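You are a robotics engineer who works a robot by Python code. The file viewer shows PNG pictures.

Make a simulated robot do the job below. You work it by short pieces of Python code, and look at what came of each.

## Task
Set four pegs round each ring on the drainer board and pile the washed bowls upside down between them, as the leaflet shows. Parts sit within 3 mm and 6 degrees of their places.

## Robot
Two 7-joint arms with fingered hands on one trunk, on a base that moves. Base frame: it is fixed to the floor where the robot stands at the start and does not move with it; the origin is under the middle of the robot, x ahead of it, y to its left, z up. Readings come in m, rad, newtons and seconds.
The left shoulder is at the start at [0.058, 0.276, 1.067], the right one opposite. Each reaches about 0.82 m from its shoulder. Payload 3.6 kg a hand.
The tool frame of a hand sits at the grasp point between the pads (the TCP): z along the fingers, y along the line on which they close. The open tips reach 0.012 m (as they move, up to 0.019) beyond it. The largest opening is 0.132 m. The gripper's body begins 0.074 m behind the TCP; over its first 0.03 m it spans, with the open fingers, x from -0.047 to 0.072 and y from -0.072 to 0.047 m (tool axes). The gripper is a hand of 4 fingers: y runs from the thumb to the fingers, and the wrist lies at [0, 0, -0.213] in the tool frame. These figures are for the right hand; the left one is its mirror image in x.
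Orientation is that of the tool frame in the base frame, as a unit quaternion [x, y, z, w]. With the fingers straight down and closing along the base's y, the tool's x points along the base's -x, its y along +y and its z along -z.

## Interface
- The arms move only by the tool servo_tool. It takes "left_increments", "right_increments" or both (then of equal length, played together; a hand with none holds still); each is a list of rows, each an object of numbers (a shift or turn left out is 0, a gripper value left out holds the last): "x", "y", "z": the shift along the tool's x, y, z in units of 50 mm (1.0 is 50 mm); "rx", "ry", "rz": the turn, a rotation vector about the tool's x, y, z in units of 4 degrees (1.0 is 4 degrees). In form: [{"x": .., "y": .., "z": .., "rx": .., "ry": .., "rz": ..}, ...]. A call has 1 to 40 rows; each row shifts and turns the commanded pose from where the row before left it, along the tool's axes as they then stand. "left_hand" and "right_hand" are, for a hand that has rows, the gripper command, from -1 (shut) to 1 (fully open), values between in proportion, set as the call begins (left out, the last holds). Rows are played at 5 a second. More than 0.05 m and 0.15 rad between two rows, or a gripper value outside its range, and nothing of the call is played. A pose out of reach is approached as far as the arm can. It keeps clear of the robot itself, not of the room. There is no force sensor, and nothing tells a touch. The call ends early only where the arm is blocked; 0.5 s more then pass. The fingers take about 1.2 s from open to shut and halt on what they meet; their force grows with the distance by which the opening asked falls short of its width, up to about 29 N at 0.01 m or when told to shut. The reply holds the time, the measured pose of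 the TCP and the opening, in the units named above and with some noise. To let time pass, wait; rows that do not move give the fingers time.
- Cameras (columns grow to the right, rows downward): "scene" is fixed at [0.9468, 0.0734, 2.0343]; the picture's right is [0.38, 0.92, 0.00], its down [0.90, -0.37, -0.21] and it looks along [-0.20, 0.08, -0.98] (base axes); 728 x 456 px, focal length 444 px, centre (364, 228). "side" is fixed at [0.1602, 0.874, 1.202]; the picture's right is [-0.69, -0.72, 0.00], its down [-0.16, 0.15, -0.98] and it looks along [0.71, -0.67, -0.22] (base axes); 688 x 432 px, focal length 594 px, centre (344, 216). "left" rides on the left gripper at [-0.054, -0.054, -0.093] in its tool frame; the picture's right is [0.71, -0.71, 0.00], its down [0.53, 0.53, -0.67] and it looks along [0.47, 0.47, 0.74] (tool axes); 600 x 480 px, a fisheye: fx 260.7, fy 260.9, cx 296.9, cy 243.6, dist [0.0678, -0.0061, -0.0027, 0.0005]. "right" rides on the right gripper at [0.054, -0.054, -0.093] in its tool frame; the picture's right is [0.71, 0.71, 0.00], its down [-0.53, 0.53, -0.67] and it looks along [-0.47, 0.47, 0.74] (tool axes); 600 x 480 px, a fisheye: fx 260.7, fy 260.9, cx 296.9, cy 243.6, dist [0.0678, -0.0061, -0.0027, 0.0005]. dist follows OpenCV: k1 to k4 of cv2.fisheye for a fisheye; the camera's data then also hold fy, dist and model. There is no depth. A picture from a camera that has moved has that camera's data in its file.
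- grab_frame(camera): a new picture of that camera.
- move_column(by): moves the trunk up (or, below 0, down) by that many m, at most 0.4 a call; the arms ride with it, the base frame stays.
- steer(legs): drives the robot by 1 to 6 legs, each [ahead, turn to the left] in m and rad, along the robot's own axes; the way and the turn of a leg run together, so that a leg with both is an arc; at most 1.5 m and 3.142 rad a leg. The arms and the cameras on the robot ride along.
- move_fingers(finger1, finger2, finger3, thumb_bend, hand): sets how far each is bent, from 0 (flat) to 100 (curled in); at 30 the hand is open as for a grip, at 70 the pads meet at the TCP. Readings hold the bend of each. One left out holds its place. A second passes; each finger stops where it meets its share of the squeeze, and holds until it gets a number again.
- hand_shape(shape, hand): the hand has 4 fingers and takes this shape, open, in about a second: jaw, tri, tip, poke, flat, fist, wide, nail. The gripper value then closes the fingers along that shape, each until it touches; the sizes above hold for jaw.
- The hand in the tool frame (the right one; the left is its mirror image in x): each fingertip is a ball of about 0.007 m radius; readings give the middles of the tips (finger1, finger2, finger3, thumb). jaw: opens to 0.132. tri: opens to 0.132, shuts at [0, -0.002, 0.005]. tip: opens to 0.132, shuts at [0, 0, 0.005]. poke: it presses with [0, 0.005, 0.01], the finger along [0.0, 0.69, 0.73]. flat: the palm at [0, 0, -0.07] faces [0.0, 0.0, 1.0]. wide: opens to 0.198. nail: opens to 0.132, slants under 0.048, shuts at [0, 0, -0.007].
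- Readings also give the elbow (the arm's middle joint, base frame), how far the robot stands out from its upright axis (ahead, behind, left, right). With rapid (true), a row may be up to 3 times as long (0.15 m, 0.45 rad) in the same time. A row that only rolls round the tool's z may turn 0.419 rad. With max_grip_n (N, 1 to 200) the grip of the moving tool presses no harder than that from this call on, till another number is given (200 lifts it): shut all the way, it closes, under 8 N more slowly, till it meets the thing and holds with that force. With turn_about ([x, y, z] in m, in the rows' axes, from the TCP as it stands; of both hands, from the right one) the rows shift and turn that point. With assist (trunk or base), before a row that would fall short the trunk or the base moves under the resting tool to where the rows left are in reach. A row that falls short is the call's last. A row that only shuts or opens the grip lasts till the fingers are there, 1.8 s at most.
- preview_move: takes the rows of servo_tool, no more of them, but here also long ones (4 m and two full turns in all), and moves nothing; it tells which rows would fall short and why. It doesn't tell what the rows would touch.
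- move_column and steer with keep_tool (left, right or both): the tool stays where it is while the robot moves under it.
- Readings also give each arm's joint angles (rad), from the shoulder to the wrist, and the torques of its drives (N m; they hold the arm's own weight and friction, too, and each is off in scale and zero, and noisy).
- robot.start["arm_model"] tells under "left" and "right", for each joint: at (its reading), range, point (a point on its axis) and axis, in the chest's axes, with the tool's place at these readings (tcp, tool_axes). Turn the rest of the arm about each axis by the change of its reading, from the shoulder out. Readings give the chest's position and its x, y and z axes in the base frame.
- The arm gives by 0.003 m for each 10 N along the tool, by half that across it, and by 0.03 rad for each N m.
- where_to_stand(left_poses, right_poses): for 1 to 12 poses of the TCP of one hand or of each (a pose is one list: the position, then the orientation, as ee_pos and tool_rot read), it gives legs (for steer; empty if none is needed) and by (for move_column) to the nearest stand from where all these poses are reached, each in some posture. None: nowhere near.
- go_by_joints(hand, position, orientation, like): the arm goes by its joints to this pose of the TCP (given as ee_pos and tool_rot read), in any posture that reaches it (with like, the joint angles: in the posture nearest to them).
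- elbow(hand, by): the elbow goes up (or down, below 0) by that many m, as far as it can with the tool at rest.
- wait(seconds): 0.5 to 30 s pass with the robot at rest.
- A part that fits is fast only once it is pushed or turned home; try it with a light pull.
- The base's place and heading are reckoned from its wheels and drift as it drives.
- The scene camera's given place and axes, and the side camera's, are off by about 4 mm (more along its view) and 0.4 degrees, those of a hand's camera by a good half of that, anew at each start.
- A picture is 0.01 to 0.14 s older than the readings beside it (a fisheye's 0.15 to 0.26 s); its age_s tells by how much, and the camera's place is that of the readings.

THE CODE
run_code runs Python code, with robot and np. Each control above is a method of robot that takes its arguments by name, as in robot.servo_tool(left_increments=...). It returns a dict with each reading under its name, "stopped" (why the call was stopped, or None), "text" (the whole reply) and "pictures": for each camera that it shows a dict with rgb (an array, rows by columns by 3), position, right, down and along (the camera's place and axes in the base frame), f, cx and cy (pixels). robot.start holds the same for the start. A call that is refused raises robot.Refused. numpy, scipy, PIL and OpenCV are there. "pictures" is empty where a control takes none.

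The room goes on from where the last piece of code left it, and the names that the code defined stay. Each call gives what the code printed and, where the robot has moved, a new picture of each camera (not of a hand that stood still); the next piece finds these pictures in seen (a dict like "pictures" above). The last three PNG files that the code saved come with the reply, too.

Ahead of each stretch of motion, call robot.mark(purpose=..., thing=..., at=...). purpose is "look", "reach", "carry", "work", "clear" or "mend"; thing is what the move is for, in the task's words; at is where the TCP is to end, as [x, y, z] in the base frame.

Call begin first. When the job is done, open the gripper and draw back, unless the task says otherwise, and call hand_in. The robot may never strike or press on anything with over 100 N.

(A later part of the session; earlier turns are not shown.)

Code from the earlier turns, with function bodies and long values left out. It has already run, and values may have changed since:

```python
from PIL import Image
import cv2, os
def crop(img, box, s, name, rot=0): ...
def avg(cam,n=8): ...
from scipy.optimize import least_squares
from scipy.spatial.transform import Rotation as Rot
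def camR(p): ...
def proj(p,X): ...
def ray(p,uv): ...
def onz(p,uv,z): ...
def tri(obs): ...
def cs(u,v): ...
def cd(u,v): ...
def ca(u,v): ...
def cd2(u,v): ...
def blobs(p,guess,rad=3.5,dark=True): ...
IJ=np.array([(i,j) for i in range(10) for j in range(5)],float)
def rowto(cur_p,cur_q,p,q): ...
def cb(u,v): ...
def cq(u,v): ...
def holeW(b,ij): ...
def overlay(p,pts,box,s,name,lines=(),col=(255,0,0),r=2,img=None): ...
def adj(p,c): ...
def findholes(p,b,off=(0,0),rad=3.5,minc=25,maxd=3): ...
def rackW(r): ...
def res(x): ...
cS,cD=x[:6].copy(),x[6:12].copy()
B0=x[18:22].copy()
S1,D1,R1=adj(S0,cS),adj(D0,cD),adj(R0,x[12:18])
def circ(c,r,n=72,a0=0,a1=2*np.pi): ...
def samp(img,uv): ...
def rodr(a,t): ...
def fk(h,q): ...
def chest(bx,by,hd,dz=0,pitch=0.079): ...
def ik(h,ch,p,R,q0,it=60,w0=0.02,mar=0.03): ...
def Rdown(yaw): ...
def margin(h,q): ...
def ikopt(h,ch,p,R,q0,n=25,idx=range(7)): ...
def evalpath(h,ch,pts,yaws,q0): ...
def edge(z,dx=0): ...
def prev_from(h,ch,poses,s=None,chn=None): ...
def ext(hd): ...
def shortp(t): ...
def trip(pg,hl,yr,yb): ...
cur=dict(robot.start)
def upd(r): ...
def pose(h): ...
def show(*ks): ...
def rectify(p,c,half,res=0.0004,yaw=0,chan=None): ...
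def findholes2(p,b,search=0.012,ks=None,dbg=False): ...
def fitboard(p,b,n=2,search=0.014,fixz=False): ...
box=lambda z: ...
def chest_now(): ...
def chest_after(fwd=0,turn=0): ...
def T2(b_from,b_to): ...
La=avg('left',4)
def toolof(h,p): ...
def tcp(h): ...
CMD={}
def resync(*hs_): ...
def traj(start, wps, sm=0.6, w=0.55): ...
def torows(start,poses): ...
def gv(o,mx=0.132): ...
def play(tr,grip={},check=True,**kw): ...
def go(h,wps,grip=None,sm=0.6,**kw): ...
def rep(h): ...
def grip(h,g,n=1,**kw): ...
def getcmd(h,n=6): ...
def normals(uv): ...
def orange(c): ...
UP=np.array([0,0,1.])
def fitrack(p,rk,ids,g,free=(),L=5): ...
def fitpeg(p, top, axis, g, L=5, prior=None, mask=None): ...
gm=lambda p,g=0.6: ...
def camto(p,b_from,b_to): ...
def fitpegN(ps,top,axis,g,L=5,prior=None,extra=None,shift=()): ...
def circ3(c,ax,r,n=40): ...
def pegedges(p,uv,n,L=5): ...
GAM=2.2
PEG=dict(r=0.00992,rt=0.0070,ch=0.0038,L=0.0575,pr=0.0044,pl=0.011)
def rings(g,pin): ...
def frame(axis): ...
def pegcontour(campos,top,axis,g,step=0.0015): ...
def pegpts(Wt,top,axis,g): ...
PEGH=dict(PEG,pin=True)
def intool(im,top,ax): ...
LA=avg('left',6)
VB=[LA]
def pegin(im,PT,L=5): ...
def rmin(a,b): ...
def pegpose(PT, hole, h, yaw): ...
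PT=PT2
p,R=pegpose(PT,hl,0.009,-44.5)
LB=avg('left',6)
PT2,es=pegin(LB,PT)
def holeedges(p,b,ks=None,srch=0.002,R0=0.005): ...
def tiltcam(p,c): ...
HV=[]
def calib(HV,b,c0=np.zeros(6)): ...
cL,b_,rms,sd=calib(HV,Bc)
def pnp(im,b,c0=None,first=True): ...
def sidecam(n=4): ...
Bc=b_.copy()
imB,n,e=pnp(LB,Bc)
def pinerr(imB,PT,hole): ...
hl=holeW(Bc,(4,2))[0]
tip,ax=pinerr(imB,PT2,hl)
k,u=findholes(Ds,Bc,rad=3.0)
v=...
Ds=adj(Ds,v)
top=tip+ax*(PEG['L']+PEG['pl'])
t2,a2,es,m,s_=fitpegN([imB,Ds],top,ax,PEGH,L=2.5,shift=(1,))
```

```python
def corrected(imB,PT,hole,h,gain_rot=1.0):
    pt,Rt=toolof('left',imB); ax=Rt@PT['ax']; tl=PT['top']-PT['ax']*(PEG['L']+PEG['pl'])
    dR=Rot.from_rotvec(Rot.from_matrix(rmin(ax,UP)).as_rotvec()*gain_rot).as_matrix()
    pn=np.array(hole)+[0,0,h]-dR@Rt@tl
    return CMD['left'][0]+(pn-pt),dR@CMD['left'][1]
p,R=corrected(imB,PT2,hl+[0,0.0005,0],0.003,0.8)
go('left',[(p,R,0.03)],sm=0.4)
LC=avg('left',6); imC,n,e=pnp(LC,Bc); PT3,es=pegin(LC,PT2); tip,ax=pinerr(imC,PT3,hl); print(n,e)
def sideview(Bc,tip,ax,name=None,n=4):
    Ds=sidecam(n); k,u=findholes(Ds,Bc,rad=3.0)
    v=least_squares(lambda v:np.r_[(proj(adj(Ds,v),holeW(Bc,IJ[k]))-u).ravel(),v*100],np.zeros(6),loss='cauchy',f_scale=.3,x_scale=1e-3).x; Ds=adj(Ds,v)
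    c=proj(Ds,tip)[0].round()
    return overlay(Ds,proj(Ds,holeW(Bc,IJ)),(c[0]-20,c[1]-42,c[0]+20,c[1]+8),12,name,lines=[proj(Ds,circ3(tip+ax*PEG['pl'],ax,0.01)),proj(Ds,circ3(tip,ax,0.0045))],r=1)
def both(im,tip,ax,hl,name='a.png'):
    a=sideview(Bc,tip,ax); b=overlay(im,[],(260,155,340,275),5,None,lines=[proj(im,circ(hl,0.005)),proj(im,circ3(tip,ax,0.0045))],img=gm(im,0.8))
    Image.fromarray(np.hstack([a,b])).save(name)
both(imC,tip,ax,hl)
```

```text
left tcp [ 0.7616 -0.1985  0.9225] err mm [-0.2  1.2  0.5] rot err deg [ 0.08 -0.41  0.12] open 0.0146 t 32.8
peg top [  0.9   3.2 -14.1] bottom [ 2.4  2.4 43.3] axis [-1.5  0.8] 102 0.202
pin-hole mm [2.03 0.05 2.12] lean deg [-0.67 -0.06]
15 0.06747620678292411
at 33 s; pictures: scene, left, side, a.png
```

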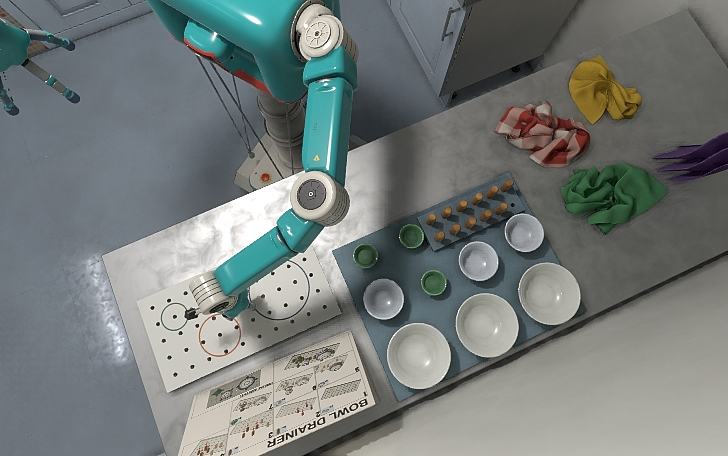

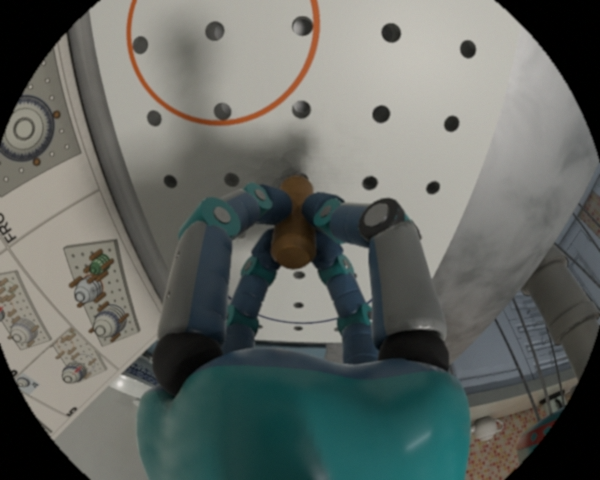

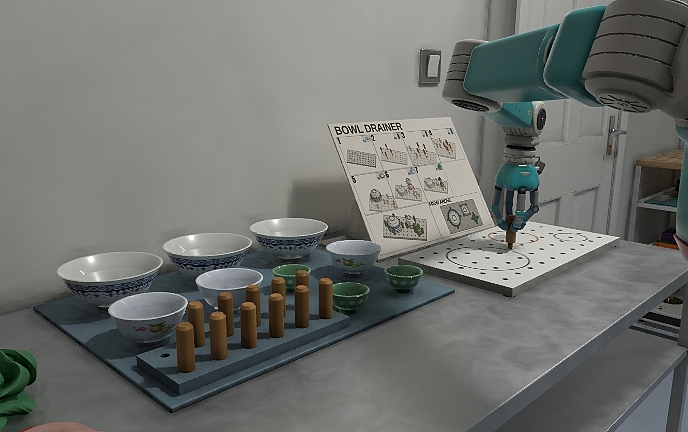

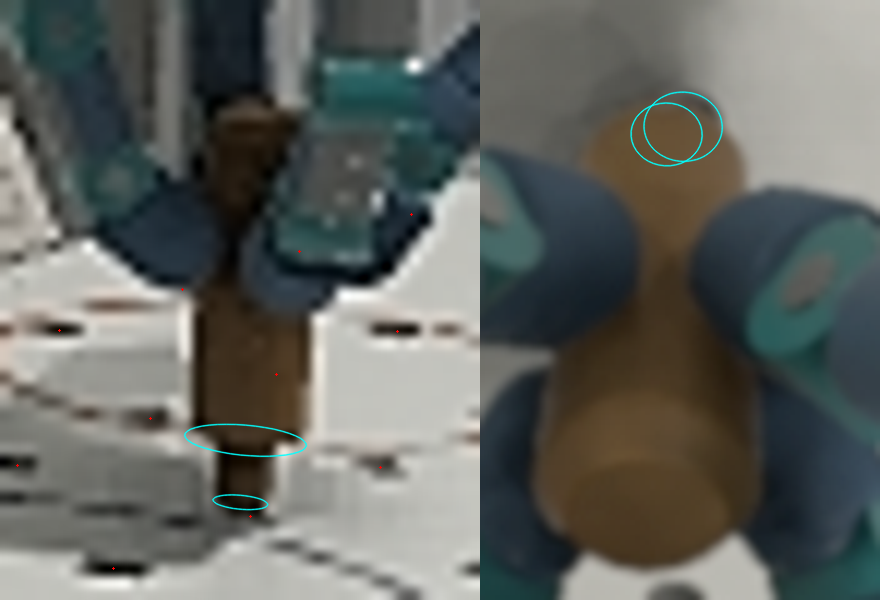

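```python
def look_pin(hl,PT,n=4,pic=True):
    im=avg('left',n); imB,k,e=pnp(im,Bc); PT,es=pegin(im,PT); tip,ax=pinerr(imB,PT,hl)
    if k<8 or e>0.2: print('pnp weak',k,e)
    if pic: both(imB,tip,ax,hl)
    return imB,PT,tip,ax
p,R=CMD['left']; go('left',[(p+[-0.0019,0.0005,-0.0005],R,0.01)],sm=0.3)
imB,PT,tip,ax=look_pin(hl,PT3)
```

```text
left tcp [ 0.7579 -0.1984  0.9223] err mm [-2.1  0.7  0.8] rot err deg [ 0.24 -0.3   0.16] open 0.0146 t 33.9
peg top [  0.8   3.1 -14.3] bottom [ 2.3  2.4 43.2] axis [-1.6  0.7] 104 0.22
pin-hole mm [-0.51  0.52  1.63] lean deg [-0.7  -0.18]
at 34 s; pictures: scene, side, a.png
```

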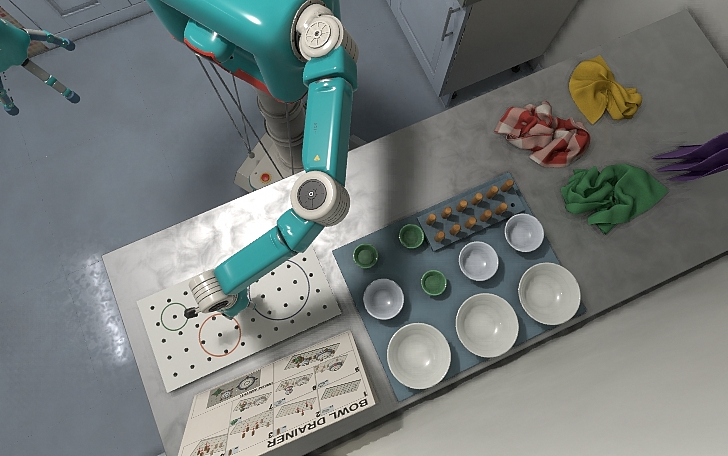

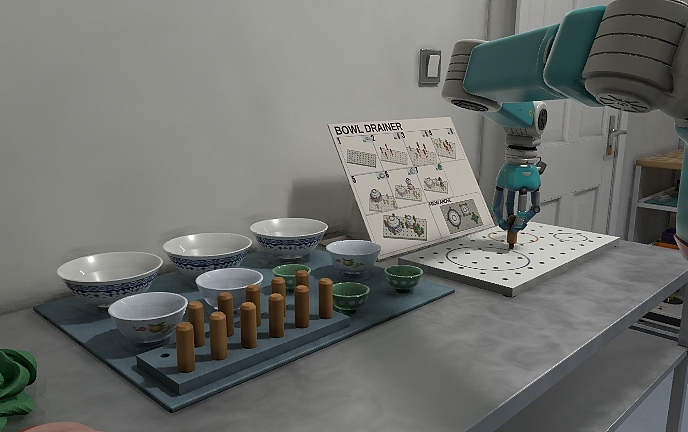

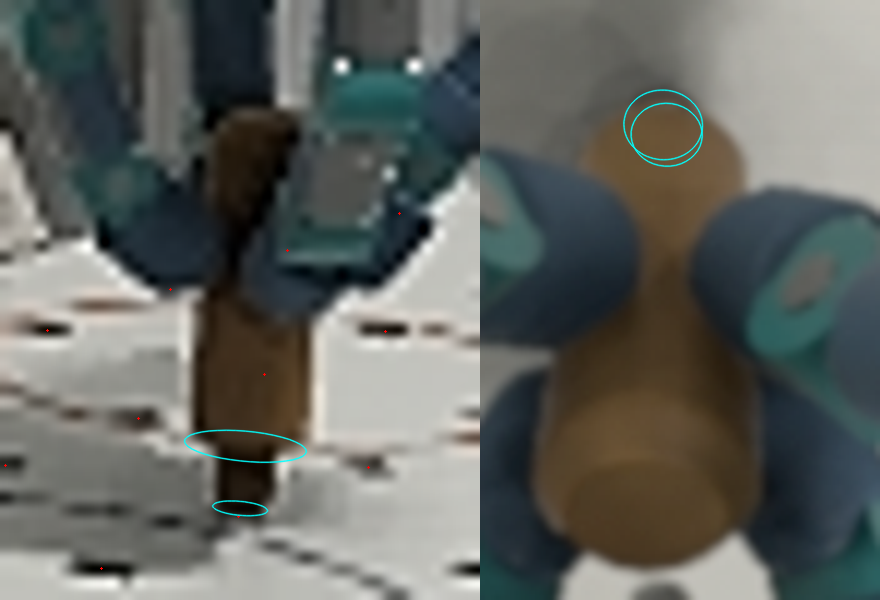

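```python
p,R=CMD['left']; go('left',[(p+[0.0002,0,-0.007],R,0.012)],sm=0.3); show('left_joint torques','left_fingertips')
imB,PT,tip,ax=look_pin(hl,PT)
```

```text
left tcp [ 0.7589 -0.1981  0.9154] err mm [-1.3  1.1  1. ] rot err deg [ 0.11 -0.27  0.06] open 0.0146 t 35.4
left_joint torques [14.65, 5.55, 5.11, -0.8, -0.04, -0.02, -0.07]
left_fingertips [[-0.0135, -0.0001, 0.0043], [0.0, 0.0145, 0.0048], [0.0127, 0.0002, 0.004], [-0.0005, -0.0126, 0.0047]]
peg top [  0.8   2.9 -14.5] bottom [ 2.3  2.3 43. ] axis [-1.5  0.6] 107 0.157
pin-hole mm [ 0.06  1.32 -4.83] lean deg [-0.81 -0.21]
at 35 s; pictures: scene, left, side, a.png
```

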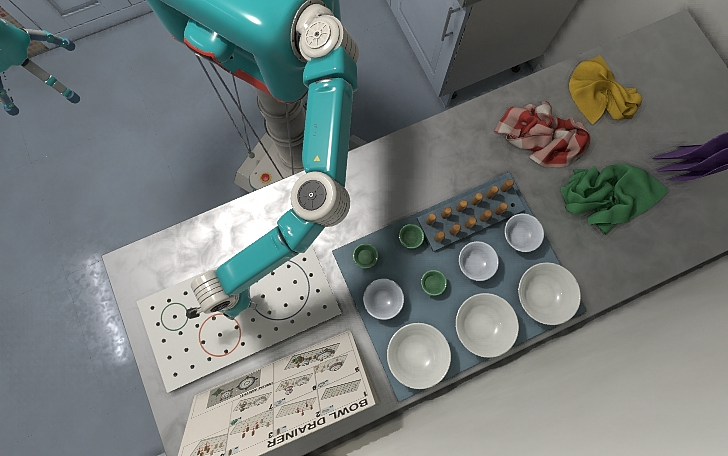

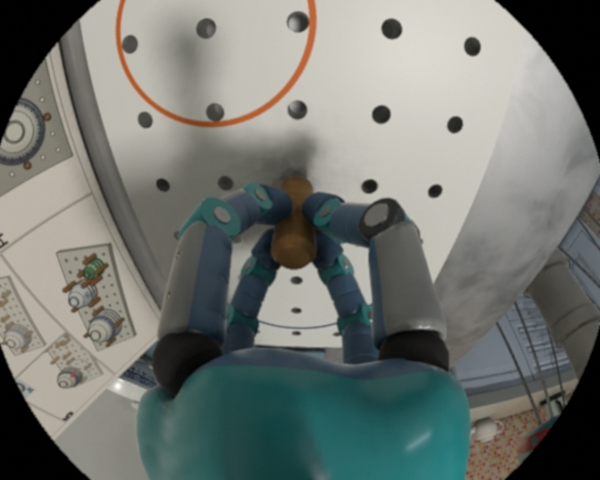

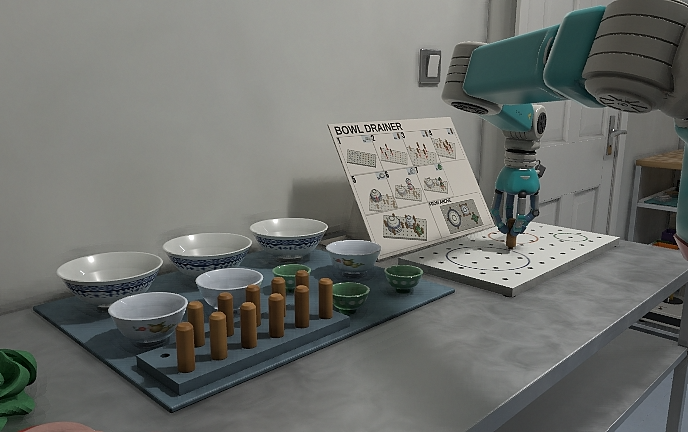

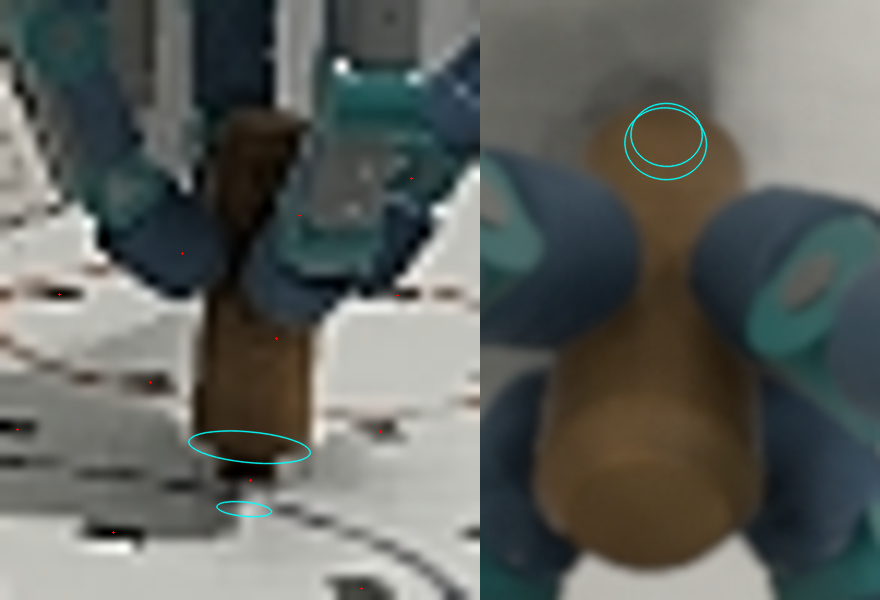

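```python
def force(h,tau0):
    q=np.array(cur[h+'_joint angles']); t,R,P,A=fk(h,q); cR=np.array(cur['chest axes']).T
    J=np.cross(A,t-P)@cR.T; d=np.array(cur[h+'_joint torques'])-tau0
    return -np.linalg.lstsq(J,d,rcond=None)[0]
tau0=np.array(cur['left_joint torques'])
robot.mark(purpose='work',thing='peg',at=[float(hl[0]),float(hl[1]),0.905])
p,R=CMD['left']; go('left',[(p+[0,-0.0003,-0.0125],R,0.015)],sm=0.3); show('left_joint torques','left_fingertips'); print('F on hand',force('left',tau0))
imB,PT,tip,ax=look_pin(hl,PT)
```

```text
left tcp [ 0.759  -0.1985  0.9082] err mm [-1.2  0.9  6.3] rot err deg [ 0.05 -0.06  0.25] open 0.0147 t 37.1
left_joint torques [10.69, 3.19, 3.13, -0.06, 0.25, -0.17, -0.04]
left_fingertips [[-0.0135, -0.0001, 0.0043], [-0.0003, 0.0147, 0.0044], [0.0127, 0.0002, 0.004], [-0.0005, -0.0126, 0.0047]]
F on hand [1.088  1.0314 8.3245]
peg top [  1.2   3.6 -13.9] bottom [ 2.8  2.8 43.5] axis [-1.5  0.8] 110 0.185
pin-hole mm [ -0.28   0.45 -13.08] lean deg [-0.43 -0.  ]
at 37 s; pictures: scene, left, side, a.png
```

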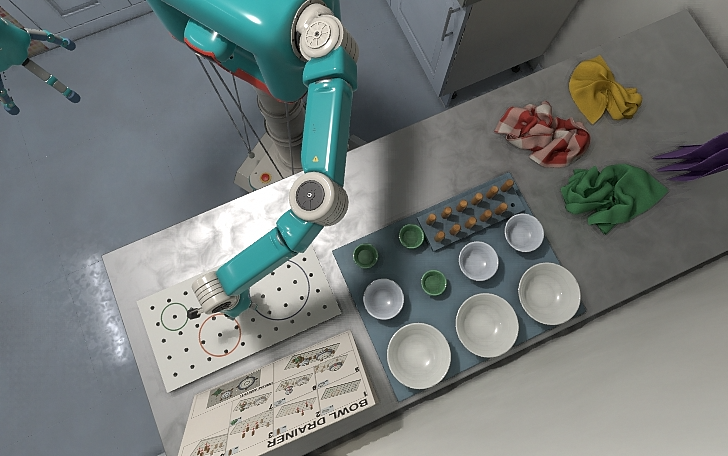

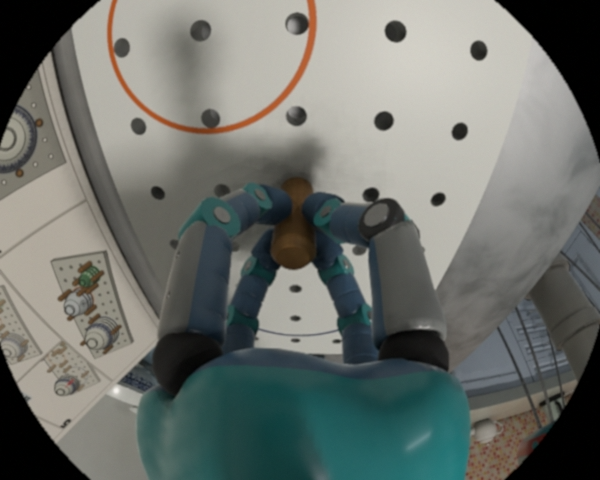

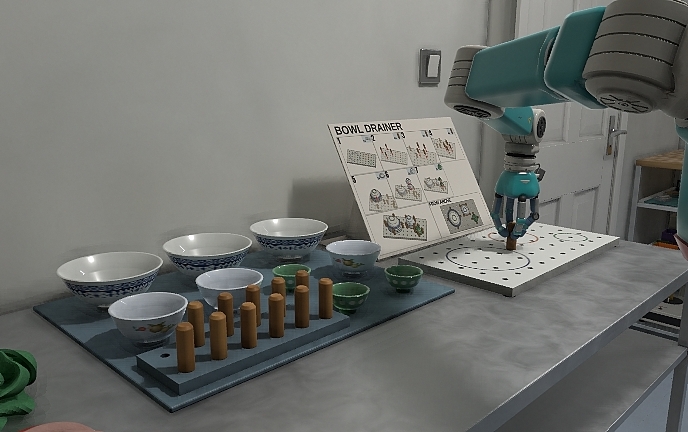

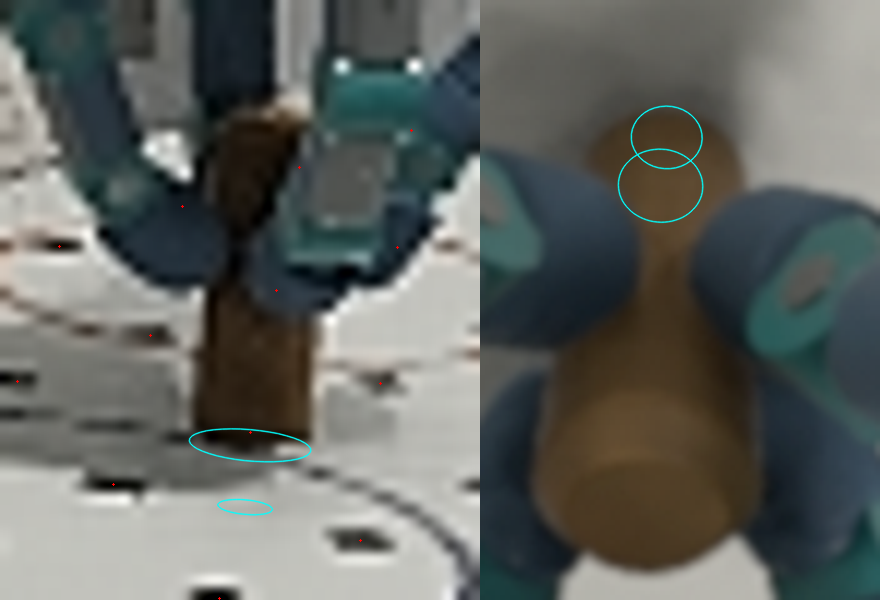

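```python
zt0=toolof('left',imB)[0]
p,R=CMD['left']; go('left',[(p+[0,0,-0.008],R,0.015)],sm=0.3); show('left_joint torques','left_fingertips'); print('F on hand',force('left',tau0))
imB,PT,tip,ax=look_pin(hl,PT); print(zt0,toolof('left',imB)[0])
```

```text
left tcp [ 0.7594 -0.1992  0.9065] err mm [-0.7  0.2 12.6] rot err deg [-0.26 -0.25  0.36] open 0.016 t 38.3
left_joint torques [5.55, 1.74, 0.26, 0.19, 0.11, -0.63, 0.0]
left_fingertips [[-0.0135, -0.0001, 0.0043], [0.0001, 0.014, 0.004], [0.0112, -0.0004, 0.0028], [0.0001, -0.0112, 0.0038]]
F on hand [-0.2328  2.1682 19.0977]
peg top [  0.6   3.2 -15. ] bottom [ 3.   2.8 42.4] axis [-2.4  0.5] 108 0.148
pin-hole mm [ -0.3    0.28 -12.66] lean deg [-0.11 -0.57]
[ 0.7587 -0.2015  0.9087] [ 0.7589 -0.2018  0.908 ]
at 38 s; pictures: scene, side, a.png
```

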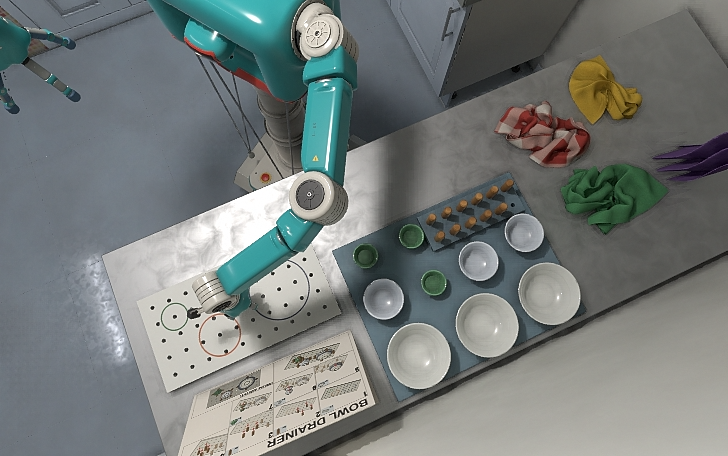

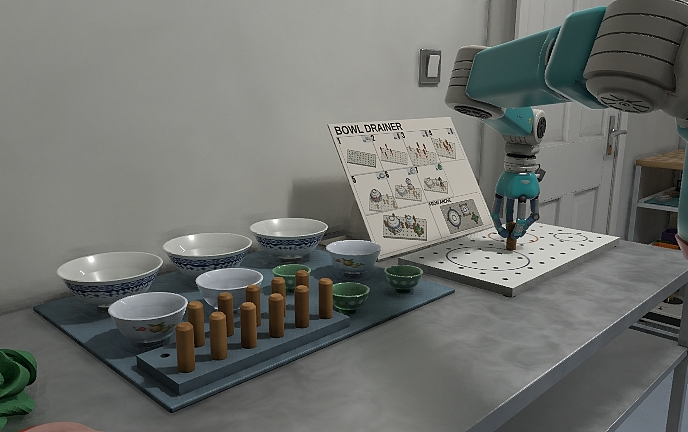

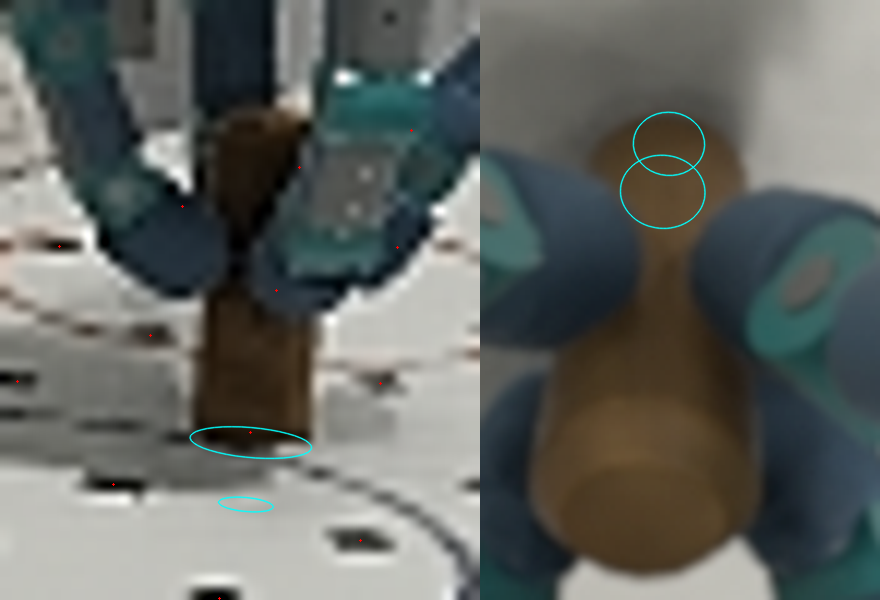

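```python
p,R=CMD['left']; go('left',[(p+[0,0,0.0175],R,0.03)],sm=0.3); show('left_joint torques'); print('F on hand',force('left',tau0))
imB,PT,tip,ax=look_pin(hl,PT); print(toolof('left',imB)[0])
```

```text
left tcp [ 0.759  -0.1994  0.9136] err mm [-1.1  0.1  2.2] rot err deg [0.23 0.01 0.06] open 0.0165 t 39.6
left_joint torques [15.11, 5.14, 5.13, -0.7, 0.24, 0.05, -0.04]
F on hand [ 0.7949  0.0496 -0.641 ]
peg top [ -0.3   3.7 -15. ] bottom [ 2.6  2.4 42.4] axis [-3.   1.3] 102 0.106
pin-hole mm [-0.45  1.19 -8.83] lean deg [ 1.06 -0.83]
[ 0.7591 -0.2008  0.9118]
at 40 s; pictures: scene, left, side, a.png
```

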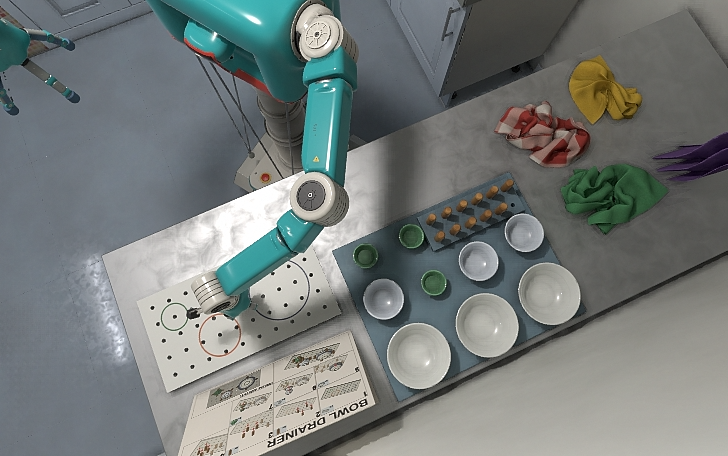

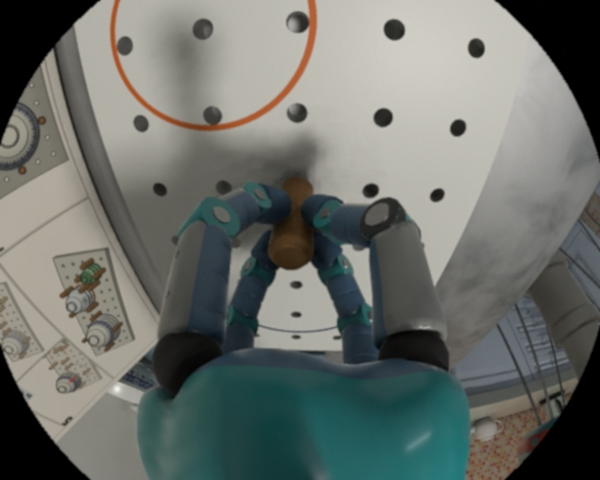

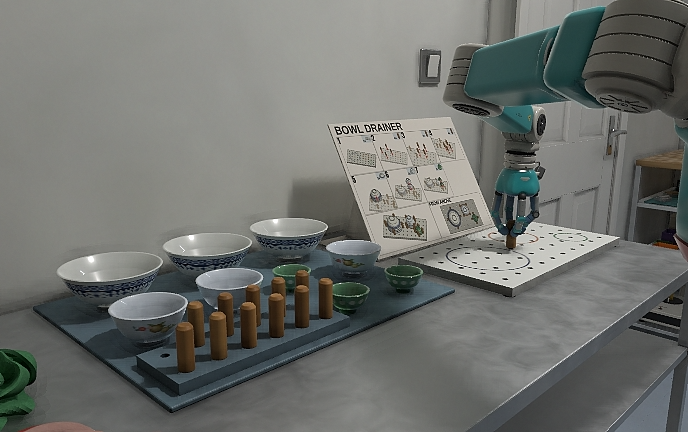

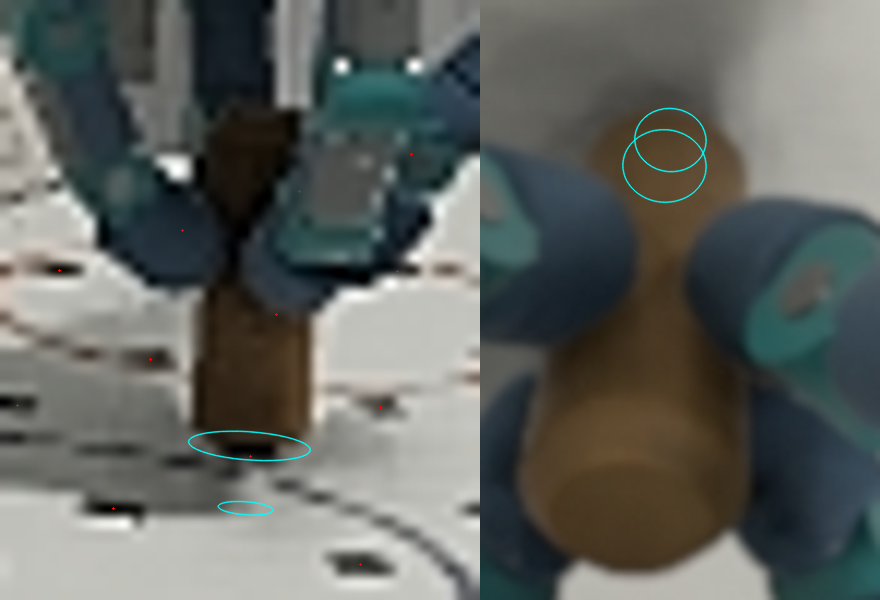

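```python
# leaflet plane from the fixed cameras
TL=tri([(S1,(375,402)),(D1,(327.5,124))]); BL=tri([(S1,(351,330)),(D1,(376,261))]); BR=tri([(S1,(194.5,394)),(D1,(495.5,226))]); print(TL,BL,BR)
LF=(BL[0],BR[0]-BL[0],TL[0]-BL[0])
def leaflet(p,b,W=1300,box=(0,1,0,1)):
    o,u,v=LF; H=int(W*np.linalg.norm(v)*(box[3]-box[2])/np.linalg.norm(u)/(box[1]-box[0])); U,V=np.meshgrid(np.linspace(box[0],box[1],W),np.linspace(box[3],box[2],H))
    X=T2(B0,b)(o+U.reshape(-1,1)*u+V.reshape(-1,1)*v); uv=proj(p,X)-.5
    im=cv2.remap(p['rgb'].astype(np.float32),uv[:,0].reshape(H,W).astype(np.float32),uv[:,1].reshape(H,W).astype(np.float32),cv2.INTER_CUBIC)
    im=im+1.2*(im-cv2.GaussianBlur(im,(0,0),W/250/(box[1]-box[0])))
    return np.clip(im*235/np.percentile(im,90),0,255).astype(np.uint8)
Image.fromarray(leaflet(La,Bc)).save('a.png'); Image.fromarray(leaflet(LB,Bc)).save('b.png')
```

```text
(array([1.0825, 0.0392, 1.1153]), [array([0.6, 0.2]), array([0.5, 0. ])]) (array([0.9372, 0.0402, 0.8523]), [array([0.5, 0.2]), array([ 0.7, -0. ])]) (array([ 0.9309, -0.3801,  0.8562]), [array([0.2, 0.1]), array([ 0.2, -0. ])])
at 40 s; pictures: a.png, b.png
```

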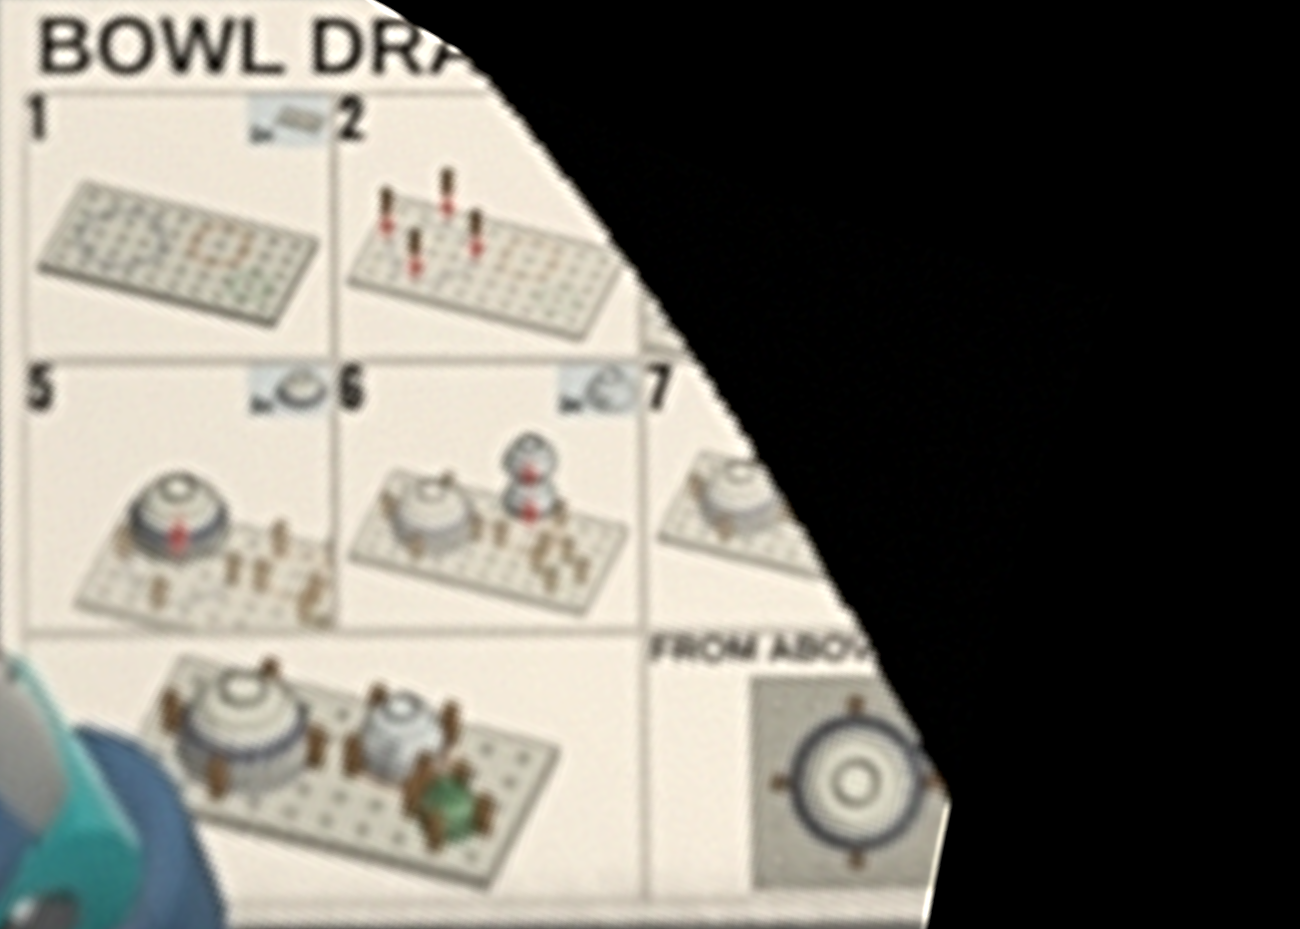

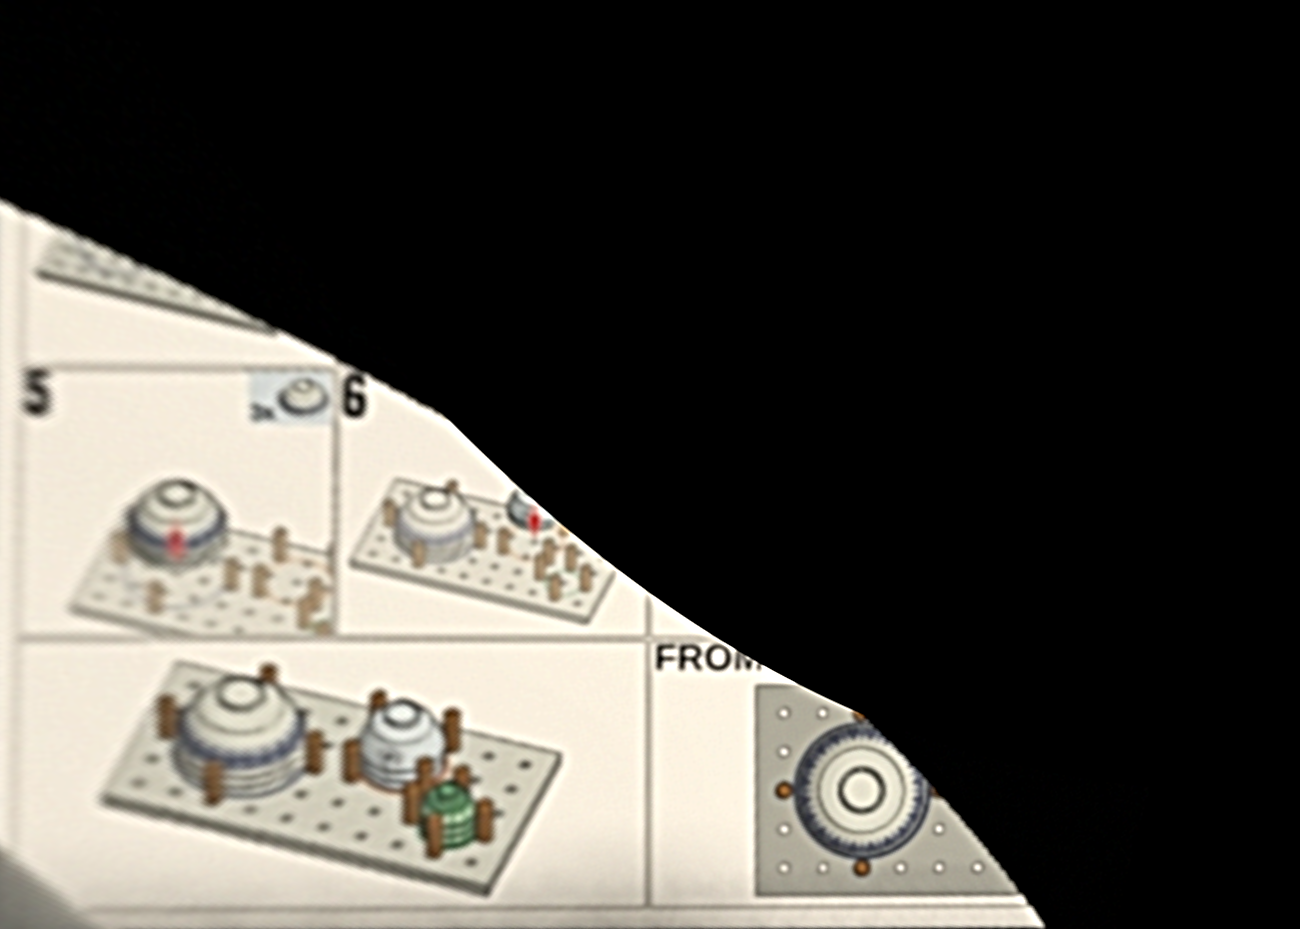

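```python
robot.mark(purpose='mend',thing='peg',at=[float(hl[0]),float(hl[1]),0.905])
p,R=CMD['left']; go('left',[(p+[0,0,0.011],R,0.03)],sm=0.3)
imB,PT,tip,ax=look_pin(hl,PT,pic=False)
tau0=np.array(cur['left_joint torques']); show('left_joint torques')
```

```text
left tcp [ 0.7582 -0.1968  0.9239] err mm [-2.   2.7  1.5] rot err deg [0.16 0.04 0.06] open 0.0165 t 41.3
peg top [ -0.8   3.6 -15.2] bottom [ 2.9  2.2 42.2] axis [-3.6  1.3] 97 0.149
pin-hole mm [-1.93  1.64  4.79] lean deg [ 1.67 -1.21]
left_joint torques [14.24, 5.93, 5.04, -0.57, -0.07, -0.08, 0.0]
at 41 s; pictures: scene, left, side
```

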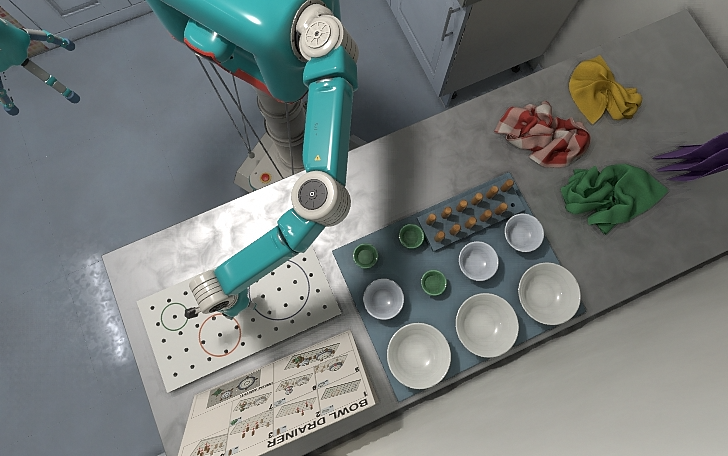

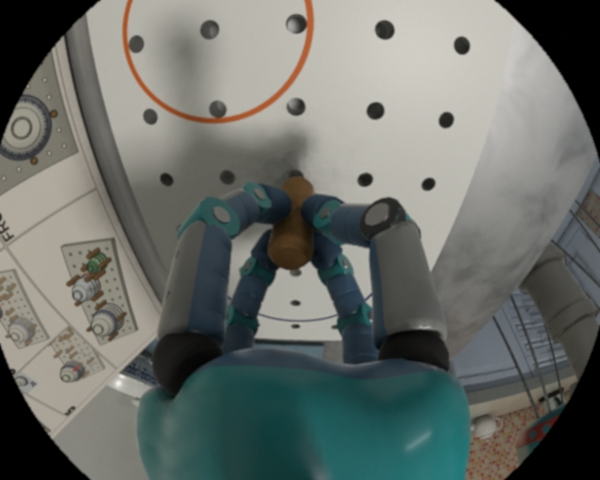

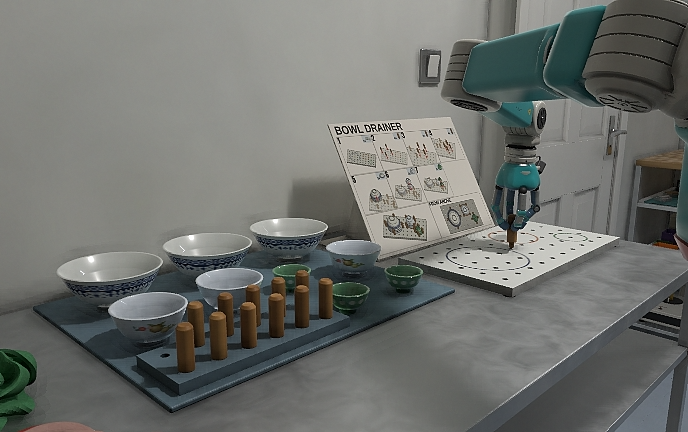

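```python
BIAS=np.array([0,0.0006,0])
p,R=corrected(imB,PT,hl+BIAS+[-0.0006,0.0002,0],0.0035,0.8)
go('left',[(p,R,0.02)],sm=0.4)
imB,PT,tip,ax=look_pin(hl,PT,pic=False)
```

```text
left tcp [ 0.7584 -0.1992  0.9233] err mm [-1.9  0.2  2.2] rot err deg [0.24 0.21 0.09] open 0.0165 t 42.2
peg top [ -1.2   3.1 -15.7] bottom [ 2.8  2.1 41.7] axis [-3.9  1. ] 99 0.157
pin-hole mm [-0.89  0.12  3.65] lean deg [ 0.7 -0.7]
at 42 s; pictures: scene, side
```

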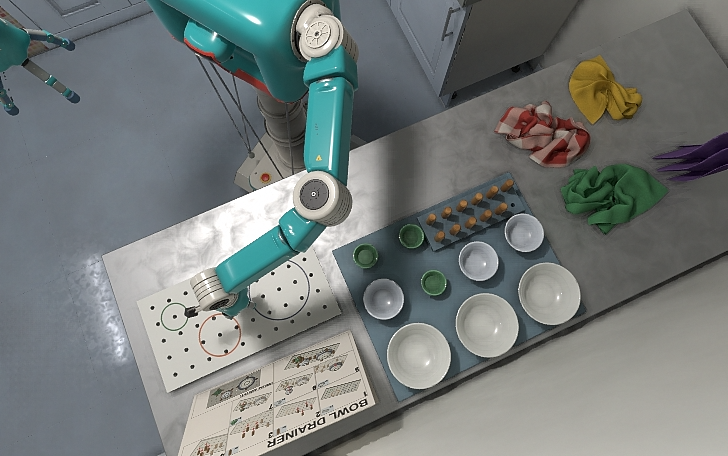

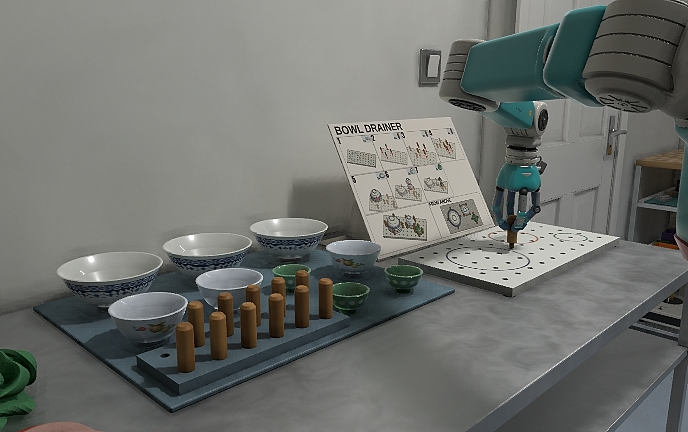

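```python
p,R=CMD['left']; go('left',[(p+[0.0005,0,-0.002],R,0.012),(p+[0.0005,0,-0.010],R,0.015)],sm=0.3); print('F',force('left',tau0))
imB,PT,tip,ax=look_pin(hl,PT,pic=False)
d=(tip-hl)[2]
if d<-0.004:
    robot.mark(purpose='work',thing='peg',at=[float(hl[0]),float(hl[1]),0.905])
    p,R=CMD['left']; go('left',[(p+[0,0,-(0.013+d)-0.022],R,0.025)],sm=0.3); print('F',force('left',tau0)); show('left_fingertips')
    imB,PT,tip,ax=look_pin(hl,PT); print(toolof('left',imB)[0])
```

```text
left tcp [ 0.7598 -0.1988  0.9114] err mm [-0.9  0.7  0.3] rot err deg [0.15 0.21 0.28] open 0.0165 t 43.4
F [-0.8701  1.6375  0.6777]
peg top [ -0.8   3.5 -15.3] bottom [ 3.   2.2 42.1] axis [-3.7  1.4] 96 0.182
pin-hole mm [-0.17  0.57 -5.75] lean deg [ 0.48 -0.3 ]
left tcp [ 0.7585 -0.1992  0.9047] err mm [-2.2  0.2 22.9] rot err deg [-0.67 -0.5   0.3 ] open 0.0171 t 45.1
F [-3.1566 10.3299 40.5527]
left_fingertips [[-0.0148, 0.0006, 0.0039], [0.0001, 0.014, 0.004], [0.0112, -0.0004, 0.0028], [0.0001, -0.0098, 0.0029]]
peg top [ -1.2   3.8 -16.5] bottom [ 3.7  3.1 40.8] axis [-4.8  0.7] 96 0.131
pin-hole mm [  0.33   0.03 -12.42] lean deg [ 0.17 -0.72]
[ 0.7587 -0.2018  0.9067]
at 45 s; pictures: scene, right, left, side, a.png
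```

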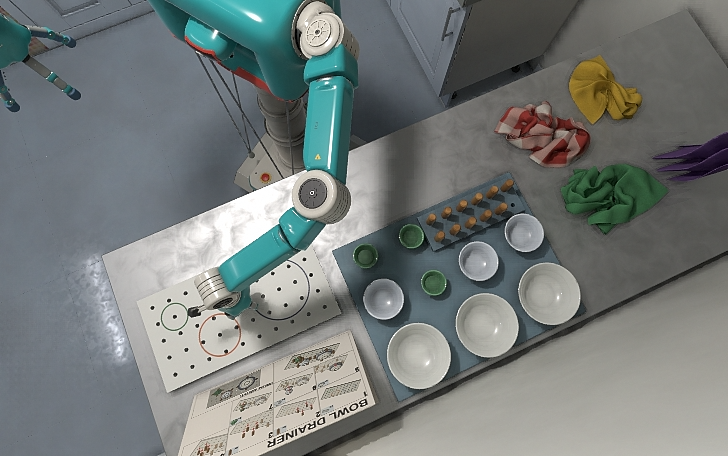

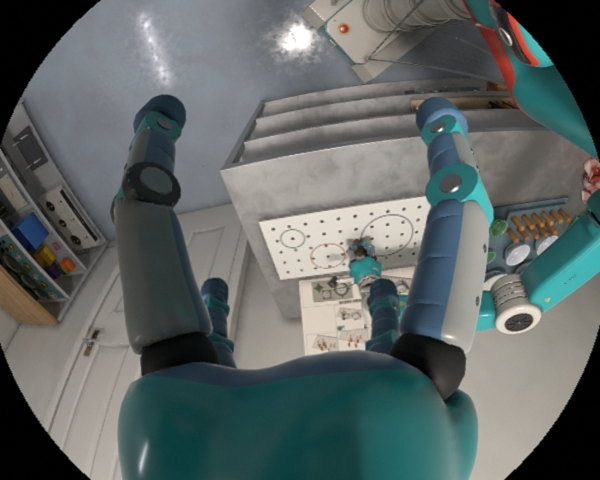

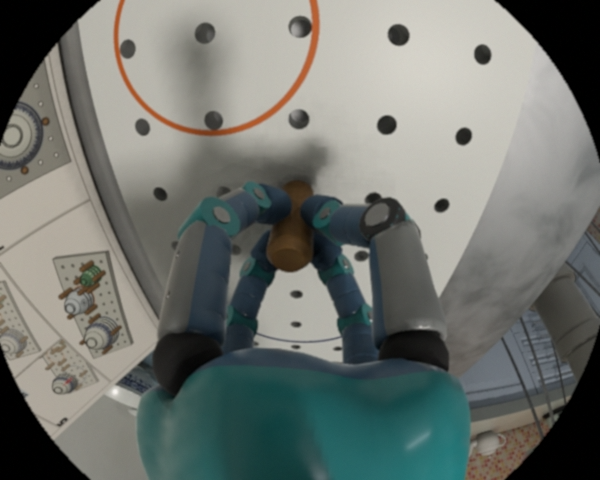

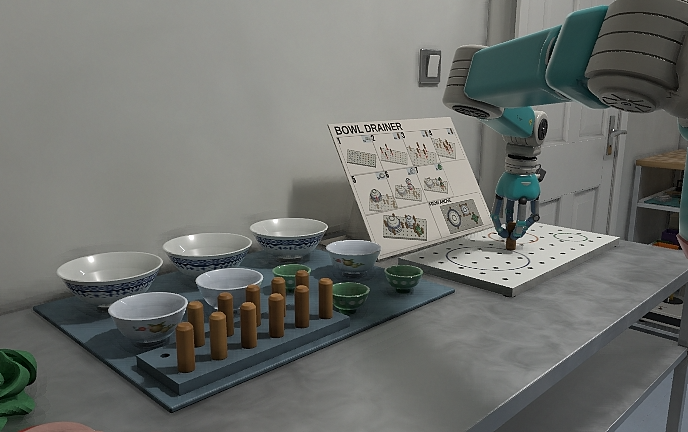

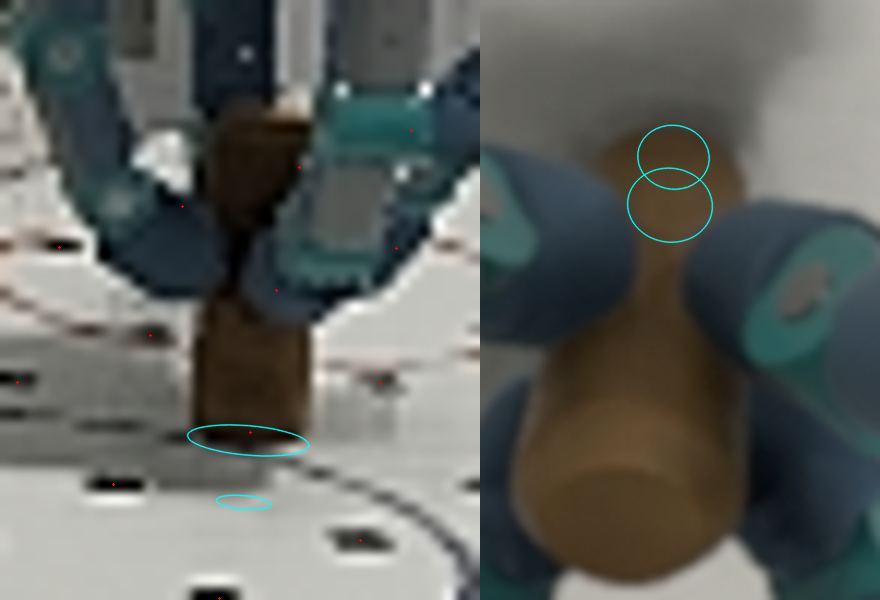

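```python
p,R=CMD['left']; go('left',[(p+[0,0,0.0265],R,0.04)],sm=0.3); print('F on hand',force('left',tau0))
imB,PT,tip,ax=look_pin(hl,PT); print(toolof('left',imB)[0])
```

```text
left tcp [ 0.759  -0.1983  0.9087] err mm [-1.7  1.1  0.3] rot err deg [0.18 0.2  0.13] open 0.0167 t 46.6
F on hand [ 0.2195  0.1692 -1.3106]
peg top [ -1.    4.2 -15. ] bottom [ 3.4  2.7 42.3] axis [-4.3  1.5] 93 0.141
pin-hole mm [ -0.37   0.97 -12.15] lean deg [ 0.98 -0.62]
[ 0.7586 -0.2009  0.9084]
at 47 s; pictures: scene, right, left, side, a.png
```

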